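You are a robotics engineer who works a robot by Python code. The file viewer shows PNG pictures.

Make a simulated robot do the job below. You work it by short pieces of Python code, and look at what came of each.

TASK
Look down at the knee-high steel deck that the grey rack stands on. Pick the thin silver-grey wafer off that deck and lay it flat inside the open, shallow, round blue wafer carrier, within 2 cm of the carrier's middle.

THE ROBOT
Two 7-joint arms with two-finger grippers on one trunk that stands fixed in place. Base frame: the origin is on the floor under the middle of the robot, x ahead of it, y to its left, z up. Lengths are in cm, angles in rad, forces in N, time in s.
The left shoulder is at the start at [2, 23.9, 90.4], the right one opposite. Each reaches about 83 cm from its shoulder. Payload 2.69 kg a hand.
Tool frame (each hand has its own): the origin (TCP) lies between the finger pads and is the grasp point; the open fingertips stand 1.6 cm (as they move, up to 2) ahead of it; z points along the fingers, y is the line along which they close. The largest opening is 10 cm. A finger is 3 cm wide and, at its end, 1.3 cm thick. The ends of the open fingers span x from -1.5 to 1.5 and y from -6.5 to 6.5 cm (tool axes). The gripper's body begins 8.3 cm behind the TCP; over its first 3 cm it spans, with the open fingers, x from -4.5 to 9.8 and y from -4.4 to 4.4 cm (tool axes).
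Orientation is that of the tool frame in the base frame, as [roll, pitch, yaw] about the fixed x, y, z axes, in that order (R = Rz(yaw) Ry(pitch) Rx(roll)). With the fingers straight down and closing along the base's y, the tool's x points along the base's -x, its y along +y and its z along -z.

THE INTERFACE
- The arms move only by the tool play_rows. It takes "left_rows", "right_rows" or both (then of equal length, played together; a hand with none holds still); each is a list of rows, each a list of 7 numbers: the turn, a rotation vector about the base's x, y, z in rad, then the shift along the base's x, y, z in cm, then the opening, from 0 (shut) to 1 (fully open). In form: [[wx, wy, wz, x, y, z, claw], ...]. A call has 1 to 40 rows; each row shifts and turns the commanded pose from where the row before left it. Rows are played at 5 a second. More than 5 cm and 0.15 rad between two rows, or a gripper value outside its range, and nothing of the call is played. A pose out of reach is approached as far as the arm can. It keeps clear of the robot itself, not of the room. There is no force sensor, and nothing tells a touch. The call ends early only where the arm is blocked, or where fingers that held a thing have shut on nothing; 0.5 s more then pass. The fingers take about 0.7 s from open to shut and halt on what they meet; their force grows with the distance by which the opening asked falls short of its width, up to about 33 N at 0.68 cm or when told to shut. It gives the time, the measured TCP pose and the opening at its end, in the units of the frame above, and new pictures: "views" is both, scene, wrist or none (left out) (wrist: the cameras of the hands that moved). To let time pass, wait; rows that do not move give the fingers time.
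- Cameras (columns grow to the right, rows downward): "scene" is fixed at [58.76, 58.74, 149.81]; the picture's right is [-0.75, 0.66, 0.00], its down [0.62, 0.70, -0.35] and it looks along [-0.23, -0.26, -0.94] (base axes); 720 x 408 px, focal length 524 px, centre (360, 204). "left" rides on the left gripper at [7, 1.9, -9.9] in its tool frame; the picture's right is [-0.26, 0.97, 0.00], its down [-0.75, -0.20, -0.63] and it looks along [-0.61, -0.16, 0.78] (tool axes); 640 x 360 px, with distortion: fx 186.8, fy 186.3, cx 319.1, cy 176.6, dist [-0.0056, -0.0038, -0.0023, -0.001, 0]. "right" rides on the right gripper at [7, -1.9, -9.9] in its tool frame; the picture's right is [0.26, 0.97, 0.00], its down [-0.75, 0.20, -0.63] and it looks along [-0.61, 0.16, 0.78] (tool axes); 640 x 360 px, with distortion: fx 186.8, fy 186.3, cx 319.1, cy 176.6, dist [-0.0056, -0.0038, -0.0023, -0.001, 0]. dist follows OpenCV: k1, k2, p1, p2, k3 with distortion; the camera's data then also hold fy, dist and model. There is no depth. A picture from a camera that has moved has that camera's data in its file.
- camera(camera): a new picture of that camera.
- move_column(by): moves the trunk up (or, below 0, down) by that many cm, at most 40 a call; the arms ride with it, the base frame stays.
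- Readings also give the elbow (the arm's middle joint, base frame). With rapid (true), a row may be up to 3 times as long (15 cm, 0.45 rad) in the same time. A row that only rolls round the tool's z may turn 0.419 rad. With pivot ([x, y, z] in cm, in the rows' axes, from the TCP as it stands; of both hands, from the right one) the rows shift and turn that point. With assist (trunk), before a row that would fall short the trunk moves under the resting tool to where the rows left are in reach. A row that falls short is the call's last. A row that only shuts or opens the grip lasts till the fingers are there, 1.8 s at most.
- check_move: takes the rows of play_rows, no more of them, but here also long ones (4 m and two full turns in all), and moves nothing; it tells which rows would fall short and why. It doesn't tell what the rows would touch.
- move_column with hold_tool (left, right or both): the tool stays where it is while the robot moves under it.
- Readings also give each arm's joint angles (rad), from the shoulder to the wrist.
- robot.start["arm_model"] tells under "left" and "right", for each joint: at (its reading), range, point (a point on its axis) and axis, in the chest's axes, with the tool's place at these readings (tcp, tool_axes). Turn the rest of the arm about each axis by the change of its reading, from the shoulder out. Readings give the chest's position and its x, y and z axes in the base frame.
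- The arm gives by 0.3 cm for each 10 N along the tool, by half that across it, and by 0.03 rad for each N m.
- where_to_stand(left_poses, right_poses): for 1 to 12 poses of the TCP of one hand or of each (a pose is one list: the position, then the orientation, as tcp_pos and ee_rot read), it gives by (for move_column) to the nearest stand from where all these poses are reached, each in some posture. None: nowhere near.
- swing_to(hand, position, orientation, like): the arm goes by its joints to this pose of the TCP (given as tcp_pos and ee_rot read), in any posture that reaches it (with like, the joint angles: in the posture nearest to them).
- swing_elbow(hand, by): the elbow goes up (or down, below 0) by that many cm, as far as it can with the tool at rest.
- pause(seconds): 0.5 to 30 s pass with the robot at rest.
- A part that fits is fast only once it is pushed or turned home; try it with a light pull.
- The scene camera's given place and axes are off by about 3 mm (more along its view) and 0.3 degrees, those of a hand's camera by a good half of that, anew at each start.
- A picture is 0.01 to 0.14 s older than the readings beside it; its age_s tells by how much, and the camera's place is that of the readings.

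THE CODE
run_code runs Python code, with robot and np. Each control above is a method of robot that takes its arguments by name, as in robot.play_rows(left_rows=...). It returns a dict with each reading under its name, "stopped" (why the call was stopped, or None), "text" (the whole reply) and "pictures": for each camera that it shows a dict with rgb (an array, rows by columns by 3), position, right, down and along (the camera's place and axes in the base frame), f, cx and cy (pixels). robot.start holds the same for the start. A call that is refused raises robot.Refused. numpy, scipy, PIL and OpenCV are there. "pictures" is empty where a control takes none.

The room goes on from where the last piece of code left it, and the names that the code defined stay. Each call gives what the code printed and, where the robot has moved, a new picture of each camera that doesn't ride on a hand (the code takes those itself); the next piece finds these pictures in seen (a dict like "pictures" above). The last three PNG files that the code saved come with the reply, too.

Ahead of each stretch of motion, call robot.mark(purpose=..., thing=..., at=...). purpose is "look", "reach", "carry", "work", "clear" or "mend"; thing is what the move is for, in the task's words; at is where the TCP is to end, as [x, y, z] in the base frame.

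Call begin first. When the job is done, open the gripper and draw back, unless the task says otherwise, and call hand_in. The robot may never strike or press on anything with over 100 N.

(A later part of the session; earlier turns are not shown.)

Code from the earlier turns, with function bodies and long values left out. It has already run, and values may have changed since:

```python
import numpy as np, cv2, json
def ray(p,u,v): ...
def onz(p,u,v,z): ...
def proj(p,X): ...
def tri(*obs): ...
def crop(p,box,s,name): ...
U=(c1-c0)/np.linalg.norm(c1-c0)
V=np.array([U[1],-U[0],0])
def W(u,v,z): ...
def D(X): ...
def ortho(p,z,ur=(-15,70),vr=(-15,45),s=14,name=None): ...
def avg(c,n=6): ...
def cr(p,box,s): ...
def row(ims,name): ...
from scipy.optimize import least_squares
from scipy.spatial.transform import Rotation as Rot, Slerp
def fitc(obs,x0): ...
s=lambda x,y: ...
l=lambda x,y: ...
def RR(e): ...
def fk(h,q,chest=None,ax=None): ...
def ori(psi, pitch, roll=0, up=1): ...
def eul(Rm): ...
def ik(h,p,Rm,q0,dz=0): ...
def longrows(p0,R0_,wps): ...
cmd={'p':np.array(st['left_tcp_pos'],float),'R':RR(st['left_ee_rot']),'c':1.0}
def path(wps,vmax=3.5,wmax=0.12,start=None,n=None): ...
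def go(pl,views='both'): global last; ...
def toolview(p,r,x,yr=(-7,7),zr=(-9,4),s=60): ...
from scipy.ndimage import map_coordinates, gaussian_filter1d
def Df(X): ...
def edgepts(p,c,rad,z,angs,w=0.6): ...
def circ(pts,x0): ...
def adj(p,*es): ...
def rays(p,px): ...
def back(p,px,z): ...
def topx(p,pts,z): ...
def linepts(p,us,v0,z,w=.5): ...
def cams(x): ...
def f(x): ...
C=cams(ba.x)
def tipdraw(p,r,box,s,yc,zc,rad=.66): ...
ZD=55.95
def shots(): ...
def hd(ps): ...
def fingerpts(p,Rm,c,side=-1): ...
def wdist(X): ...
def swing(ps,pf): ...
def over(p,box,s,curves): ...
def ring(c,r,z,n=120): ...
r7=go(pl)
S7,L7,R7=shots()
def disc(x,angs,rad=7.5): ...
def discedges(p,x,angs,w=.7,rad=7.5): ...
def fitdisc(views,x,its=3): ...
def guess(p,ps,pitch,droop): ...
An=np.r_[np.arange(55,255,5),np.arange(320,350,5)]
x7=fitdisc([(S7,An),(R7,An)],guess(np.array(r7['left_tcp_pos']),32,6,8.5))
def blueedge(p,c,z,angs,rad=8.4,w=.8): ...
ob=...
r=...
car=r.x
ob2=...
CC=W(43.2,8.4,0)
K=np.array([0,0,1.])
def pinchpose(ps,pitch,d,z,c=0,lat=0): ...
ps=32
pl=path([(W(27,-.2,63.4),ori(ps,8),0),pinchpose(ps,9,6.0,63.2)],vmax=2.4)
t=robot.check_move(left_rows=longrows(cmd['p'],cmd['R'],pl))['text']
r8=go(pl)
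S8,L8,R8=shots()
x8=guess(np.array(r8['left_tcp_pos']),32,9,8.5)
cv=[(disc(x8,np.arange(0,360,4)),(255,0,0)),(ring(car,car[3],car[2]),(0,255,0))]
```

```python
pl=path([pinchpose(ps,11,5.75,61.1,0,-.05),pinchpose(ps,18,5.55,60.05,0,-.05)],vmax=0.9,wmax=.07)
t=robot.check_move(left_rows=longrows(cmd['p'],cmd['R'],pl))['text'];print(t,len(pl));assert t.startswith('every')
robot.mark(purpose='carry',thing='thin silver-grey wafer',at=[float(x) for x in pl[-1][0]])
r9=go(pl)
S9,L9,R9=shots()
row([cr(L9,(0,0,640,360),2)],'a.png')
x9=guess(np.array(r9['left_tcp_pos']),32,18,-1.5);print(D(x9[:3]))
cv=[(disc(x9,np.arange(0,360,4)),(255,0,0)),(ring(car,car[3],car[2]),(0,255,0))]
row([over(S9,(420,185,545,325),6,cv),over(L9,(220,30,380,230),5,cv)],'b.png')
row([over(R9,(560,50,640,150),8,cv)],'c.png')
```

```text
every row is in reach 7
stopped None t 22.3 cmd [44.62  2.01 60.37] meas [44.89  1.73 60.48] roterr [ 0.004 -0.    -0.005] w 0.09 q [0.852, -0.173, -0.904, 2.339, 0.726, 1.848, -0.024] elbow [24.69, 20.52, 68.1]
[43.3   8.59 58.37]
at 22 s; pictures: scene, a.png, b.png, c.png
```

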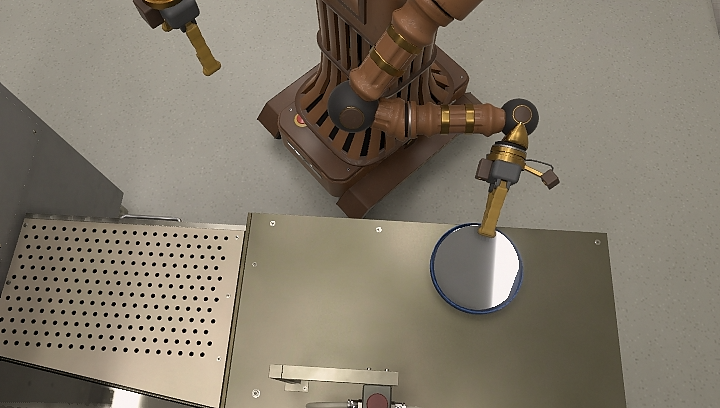

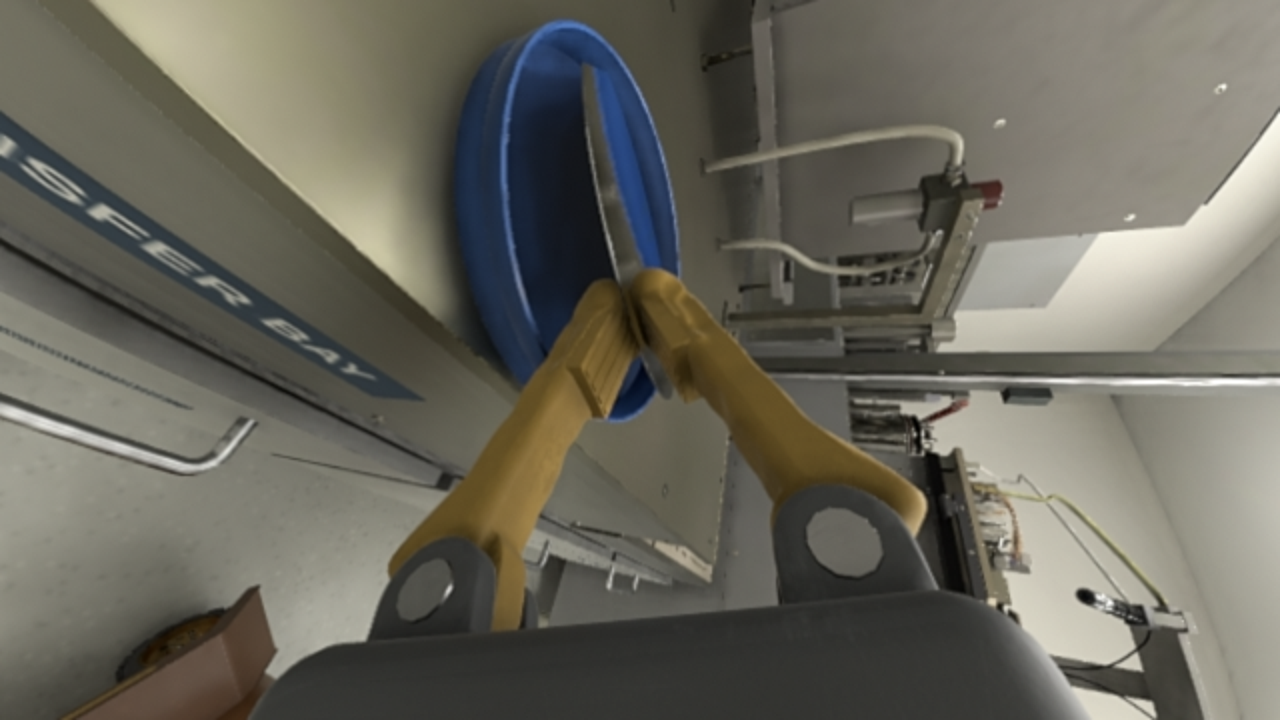

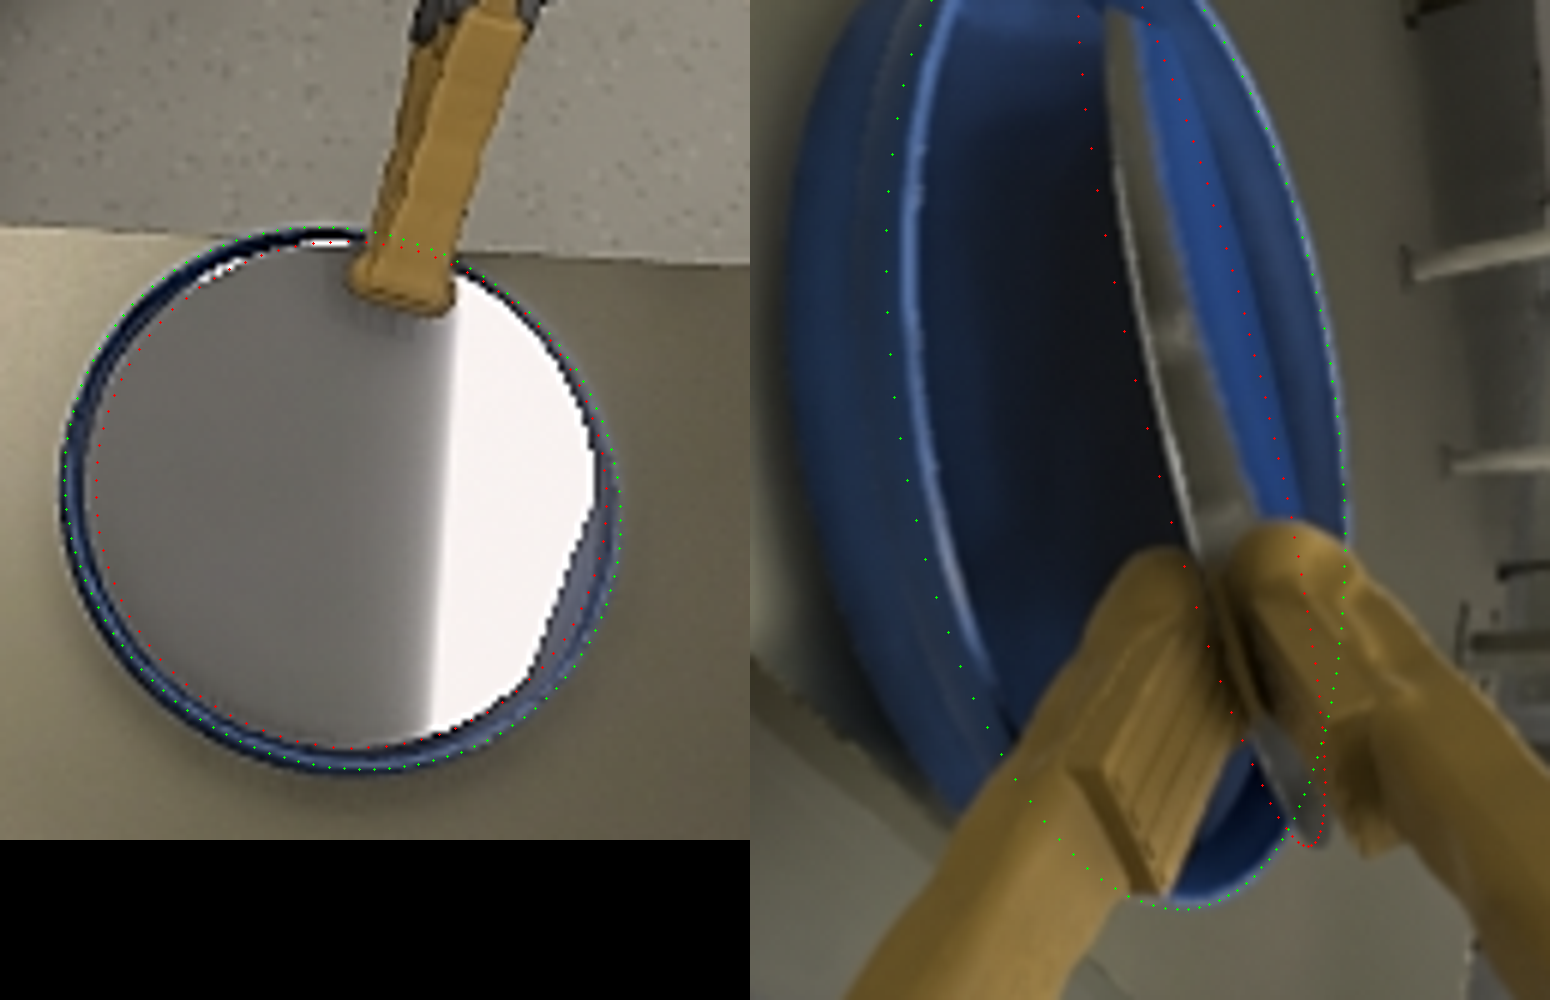

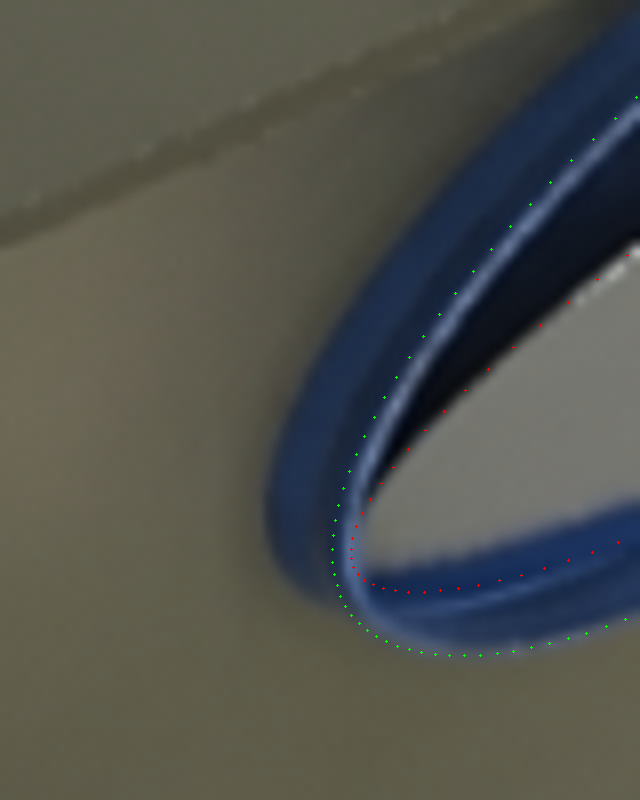

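```python
def tipc(c): return np.array([0,-(.7+5*c),1.05+1.35*c*(1-c)])
def tippose(pitch,c,d,z,lat=0.0):
    Rm=ori(ps,pitch);return (CC-d*hd(ps)+z*K+lat*Rm[:,0]-Rm@tipc(c),Rm,c)
pl=[];n=12
w=np.minimum(1,np.minimum(np.arange(1,n+1),np.arange(n,0,-1))/2);tt=np.cumsum(w)/w.sum()
for i,t in enumerate(tt):
    c=0.13+0.37*i/(n-1);pit=18+t*36.5;al=np.radians(pit-21+32*c)
    d=5.8 if al<np.radians(16) else 6.65-(1.08*np.cos(al)-.7*np.sin(al))
    z=59.05+(58.5-59.05)*t
    pl.append(tippose(pit,c,d,z))
    print(round(pit),round(c,2),round(np.degrees(al)),round(d,2),round(z,2),'rim gap',round((z-57.85)*np.cos(al)+(7.8-d)*np.sin(al)-.72,2),D(pl[-1][0]))
pl2=path([tippose(54.5,.5,7.5,59.0),tippose(54.5,.5,8.6,60.6)],vmax=.4,start=dict(zip('pRc',pl[-1])))
t=robot.check_move(left_rows=longrows(cmd['p'],cmd['R'],pl+pl2))['text'];print(t);assert t.startswith('every')
robot.mark(purpose='carry',thing='thin silver-grey wafer',at=[float(x) for x in pl[-1][0]])
r10=go(pl)
S10,L10,R10=shots()
row([cr(L10,(0,0,640,360),2)],'a.png')
cv=[(ring(car,car[3],car[2]),(0,255,0))]
row([over(S10,(420,185,545,325),6,cv),over(R10,(560,50,640,150),8,cv)],'b.png')
row([cr(L10,(220,90,380,230),7)],'c.png')
```

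```text
20 0.13 3 5.8 59.02 rim gap 0.55 [44.66  2.09 60.7 ]
23 0.16 7 5.8 58.97 rim gap 0.65 [44.63  2.22 60.85]
26 0.2 12 5.8 58.92 rim gap 0.74 [44.59  2.37 61.  ]
30 0.23 16 5.8 58.88 rim gap 0.82 [44.55  2.54 61.12]
33 0.26 20 5.88 58.82 rim gap 0.86 [44.52  2.67 61.24]
36 0.3 25 5.96 58.78 rim gap 0.89 [44.49  2.8  61.33]
40 0.33 29 6.05 58.72 rim gap 0.9 [44.46  2.96 61.4 ]
43 0.37 34 6.14 58.68 rim gap 0.89 [44.42  3.12 61.45]
46 0.4 38 6.23 58.62 rim gap 0.86 [44.38  3.3  61.48]
50 0.43 42 6.32 58.58 rim gap 0.81 [44.33  3.49 61.48]
53 0.47 47 6.42 58.52 rim gap 0.75 [44.29  3.68 61.46]
54 0.5 50 6.48 58.5 rim gap 0.71 [44.25  3.84 61.49]
every row is in reach
stopped None t 25.1 cmd [44.25  3.84 61.49] meas [44.52  3.55 61.62] roterr [ 0.001 -0.    -0.005] w 5.0 q [0.876, -0.127, -1.454, 2.41, -0.26, 1.915, 0.169] elbow [26.38, 22.66, 69.65]
at 25 s; pictures: scene, a.png, b.png, c.png
```

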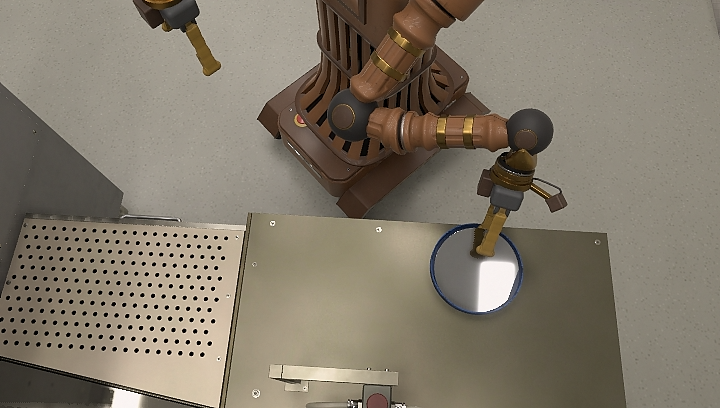

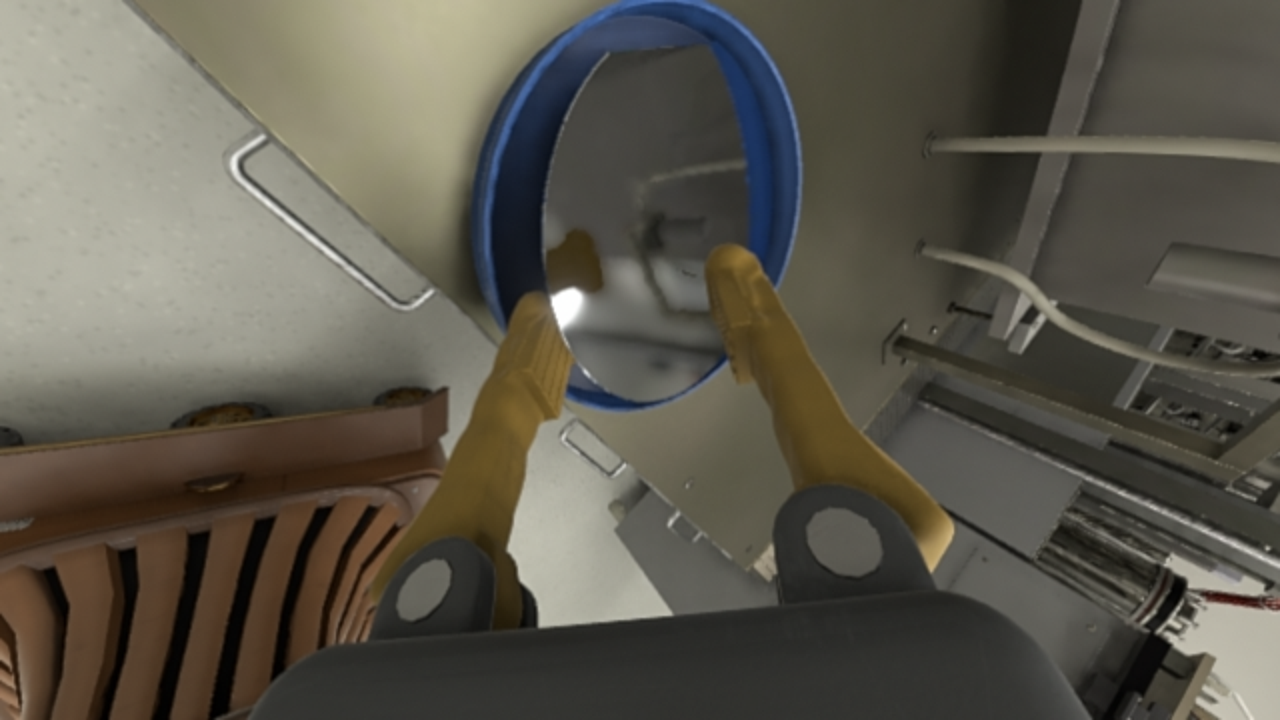

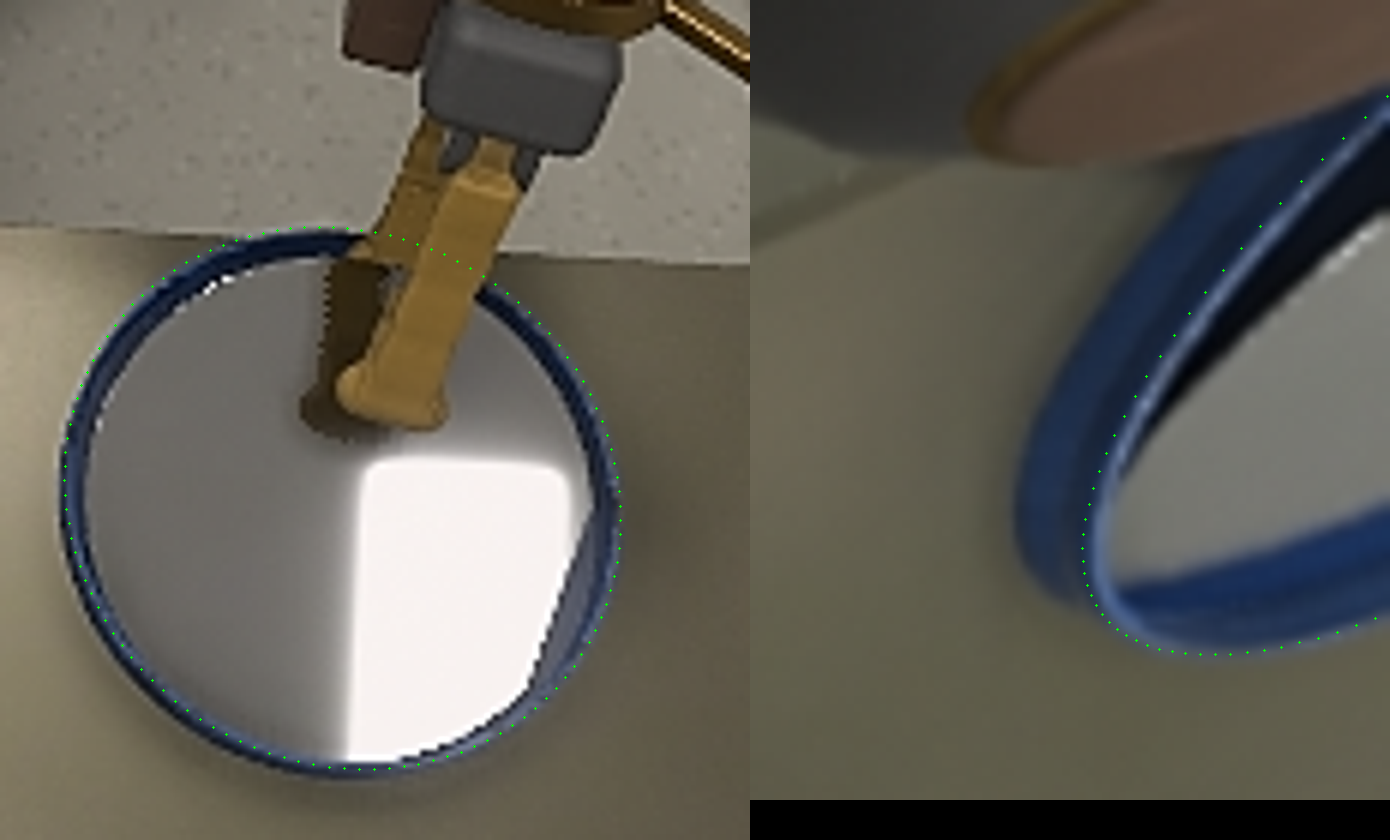

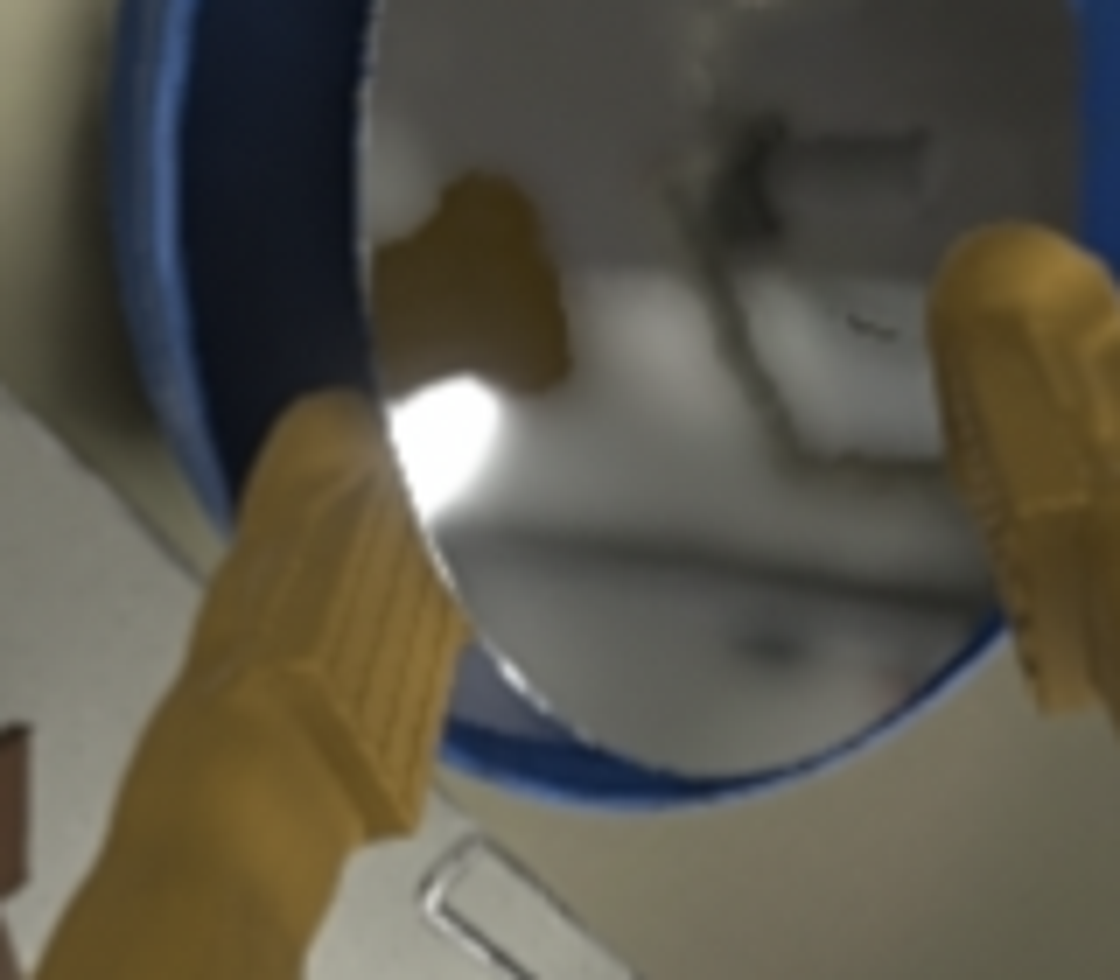

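```python
pl=path([tippose(54.5,.5,6.95,58.4),tippose(54.5,.5,7.5,59.05),tippose(54.5,.5,8.5,60.5)],vmax=.35)
t=robot.check_move(left_rows=longrows(cmd['p'],cmd['R'],pl))['text'];print(t,len(pl));assert t.startswith('every')
robot.mark(purpose='clear',thing='thin silver-grey wafer',at=[float(x) for x in pl[-1][0]])
r11=go(pl)
S11,L11,R11=shots()
row([cr(L11,(0,0,640,360),2)],'a.png')
cv=[(ring(car,car[3],car[2]),(0,255,0))]
row([over(S11,(420,185,545,325),6,cv),over(R11,(560,50,640,150),8,cv)],'b.png')
```

```text
every row is in reach 11
stopped None t 27.8 cmd [44.71  1.87 63.49] meas [44.91  1.66 63.65] roterr [-0.    -0.004 -0.004] w 5.0 q [0.923, -0.094, -1.442, 2.494, -0.314, 2.011, 0.093] elbow [27.67, 23.42, 70.5]
at 28 s; pictures: scene, a.png, b.png
```

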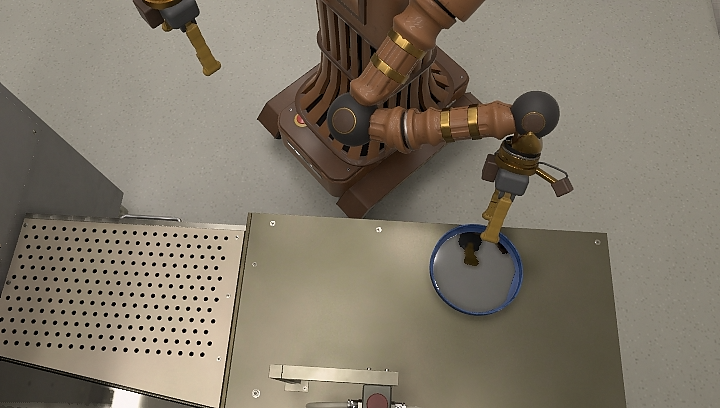

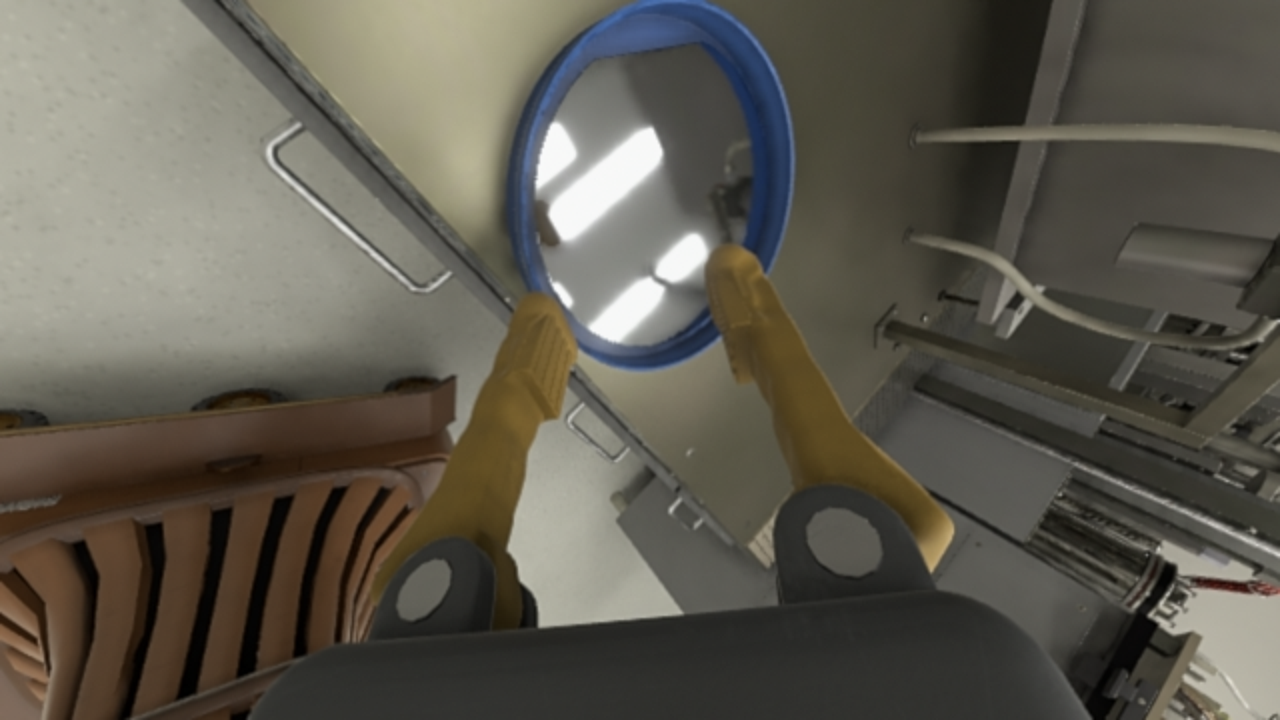

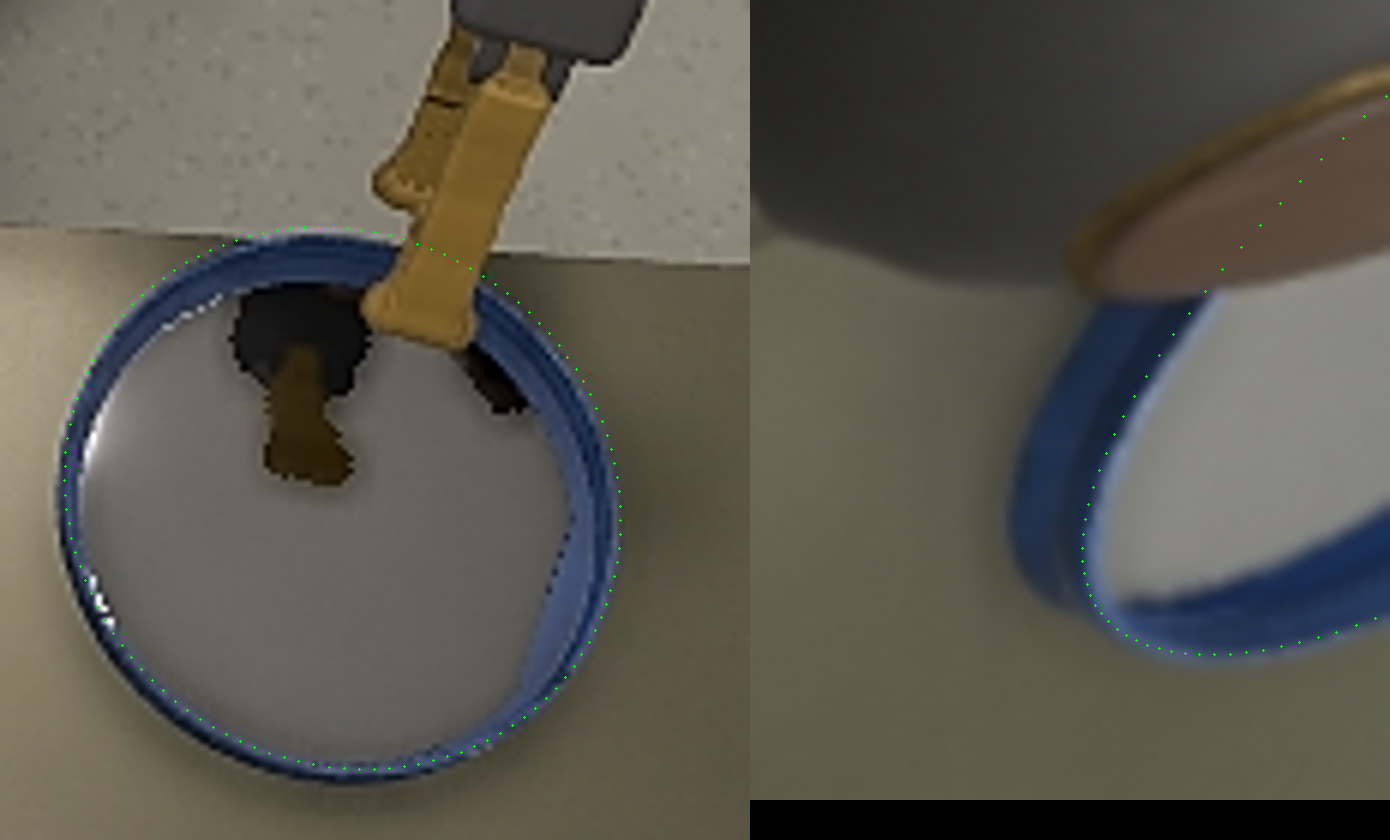

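```python
for tgt,pit in [(W(52,1,75),54.5),(W(55,2,75),54.5),(W(54,3,75),62)]:
    pl=path([(tgt,ori(ps,pit),1.0)],vmax=2.8)
    t=robot.check_move(left_rows=longrows(cmd['p'],cmd['R'],pl))['text'];print(t)
    if t.startswith('every'): break
assert t.startswith('every')
robot.mark(purpose='clear',thing='thin silver-grey wafer',at=[float(x) for x in tgt])
r12=go(pl)
S12,L12,R12=shots()
x=fitdisc([(S12,np.arange(170,345,5)),(L12,np.r_[np.arange(55,200,5),np.arange(280,345,5)])],np.r_[W(42.9,8.9,56.3),0,0])
px=blueedge(S12,(43.1,8.6),57.86,np.arange(200,420,8));cc=circ(back(S12,px,57.86),[43,8.5,8.3])[0]
print('carrier',cc,'shift',np.linalg.norm(cc[:2]-car[:2]),'wafer offset',np.linalg.norm(Df(x[:3])[:2]-cc[:2]))
row([cr(L12,(0,0,640,360),2)],'a.png');row([cr(S12,(420,205,545,325),6)],'b.png')
```

```text
every row is in reach
stopped None t 30.2 cmd [52.  1. 75.] meas [52.25  0.89 75.16] roterr [-0.001 -0.001  0.003] w 10.01 q [1.539, 0.36, -1.665, 2.44, -1.094, 2.033, -0.517] elbow [31.1, 38.0, 88.98]
centre [43.12  8.98 56.3 ] tilt 4.7 dir 90.1 low 55.68 res 0.063
carrier [43.131  8.596  8.32 ] shift 0.23556021839247196 wafer offset 0.38748126560093915
at 30 s; pictures: scene, a.png, b.png
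```

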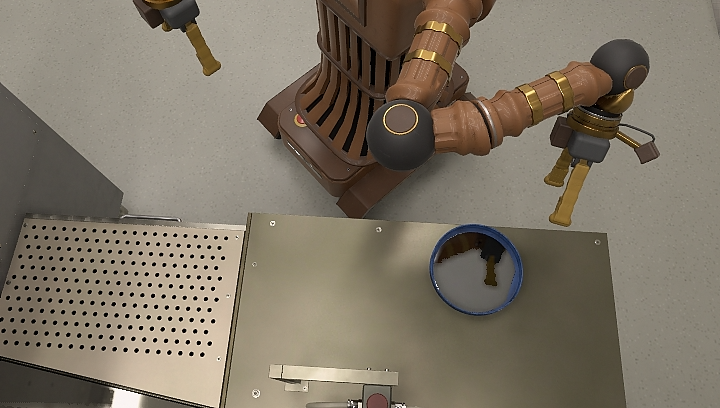

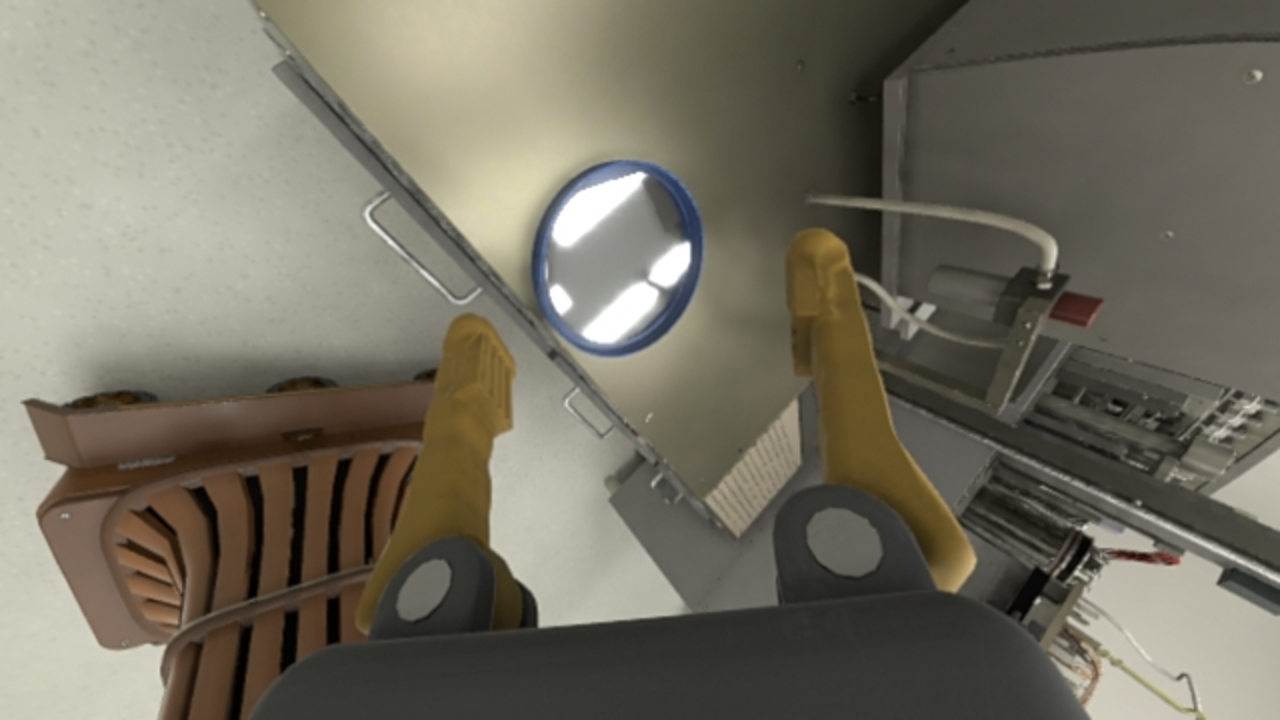

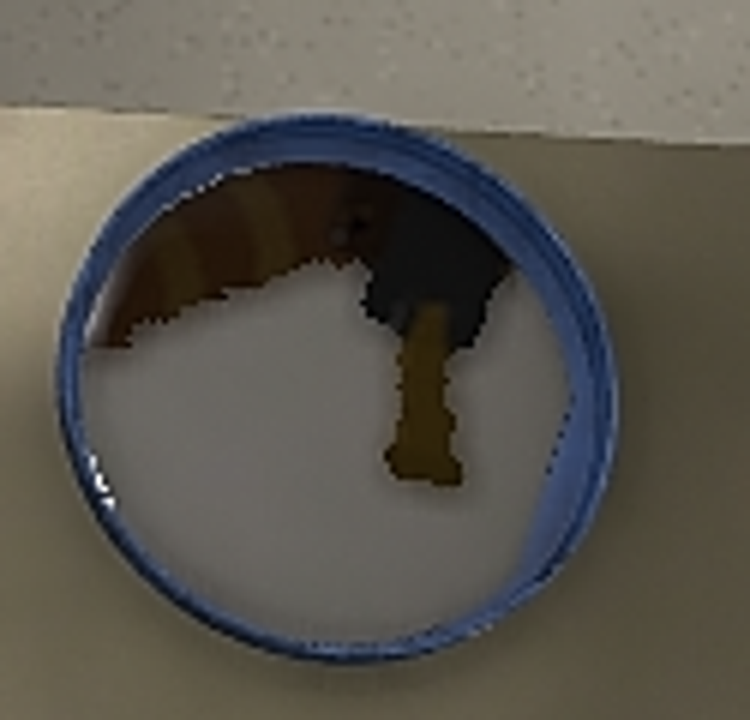

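```python
c=circ(edgepts(S12,(42.9,9.0),7.5,56.25,np.arange(190,350,4),.45),[42.9,9,7.5]);print(c)
c2=circ(edgepts(L11,(42.9,9.0),7.5,56.25,np.arange(55,350,4),.6),[42.9,9,7.5]);print(c2)
print('offset',np.linalg.norm(c[0][:2]-cc[:2]))
row([over(S12,(420,205,545,325),6,[(ring(c[0],7.5,56.25),(255,0,0))]),over(L11,(245,0,405,195),5,[(ring(c2[0],7.5,56.25),(255,0,0))])],'a.png')
```

```text
(array([43.062,  8.883,  7.507]), np.float64(0.034), 40)
(array([42.915,  8.932,  7.474]), np.float64(0.058), 74)
offset 0.2951779124528118
at 30 s; pictures: a.png
```

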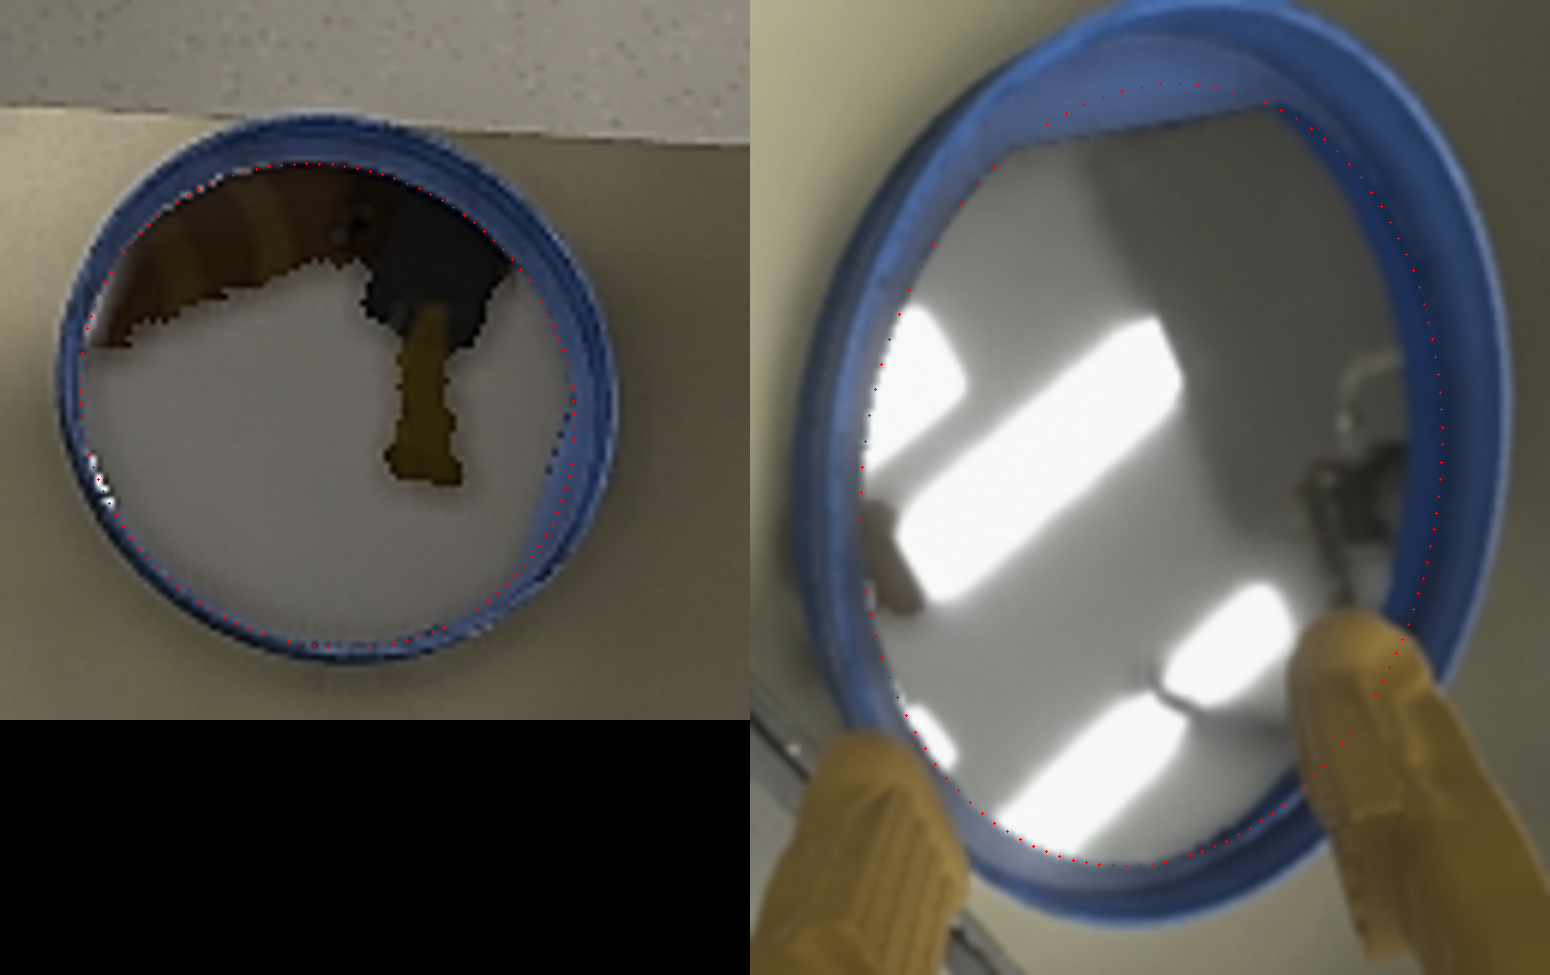

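Request:
hand_in()

```text
Handed in.
```

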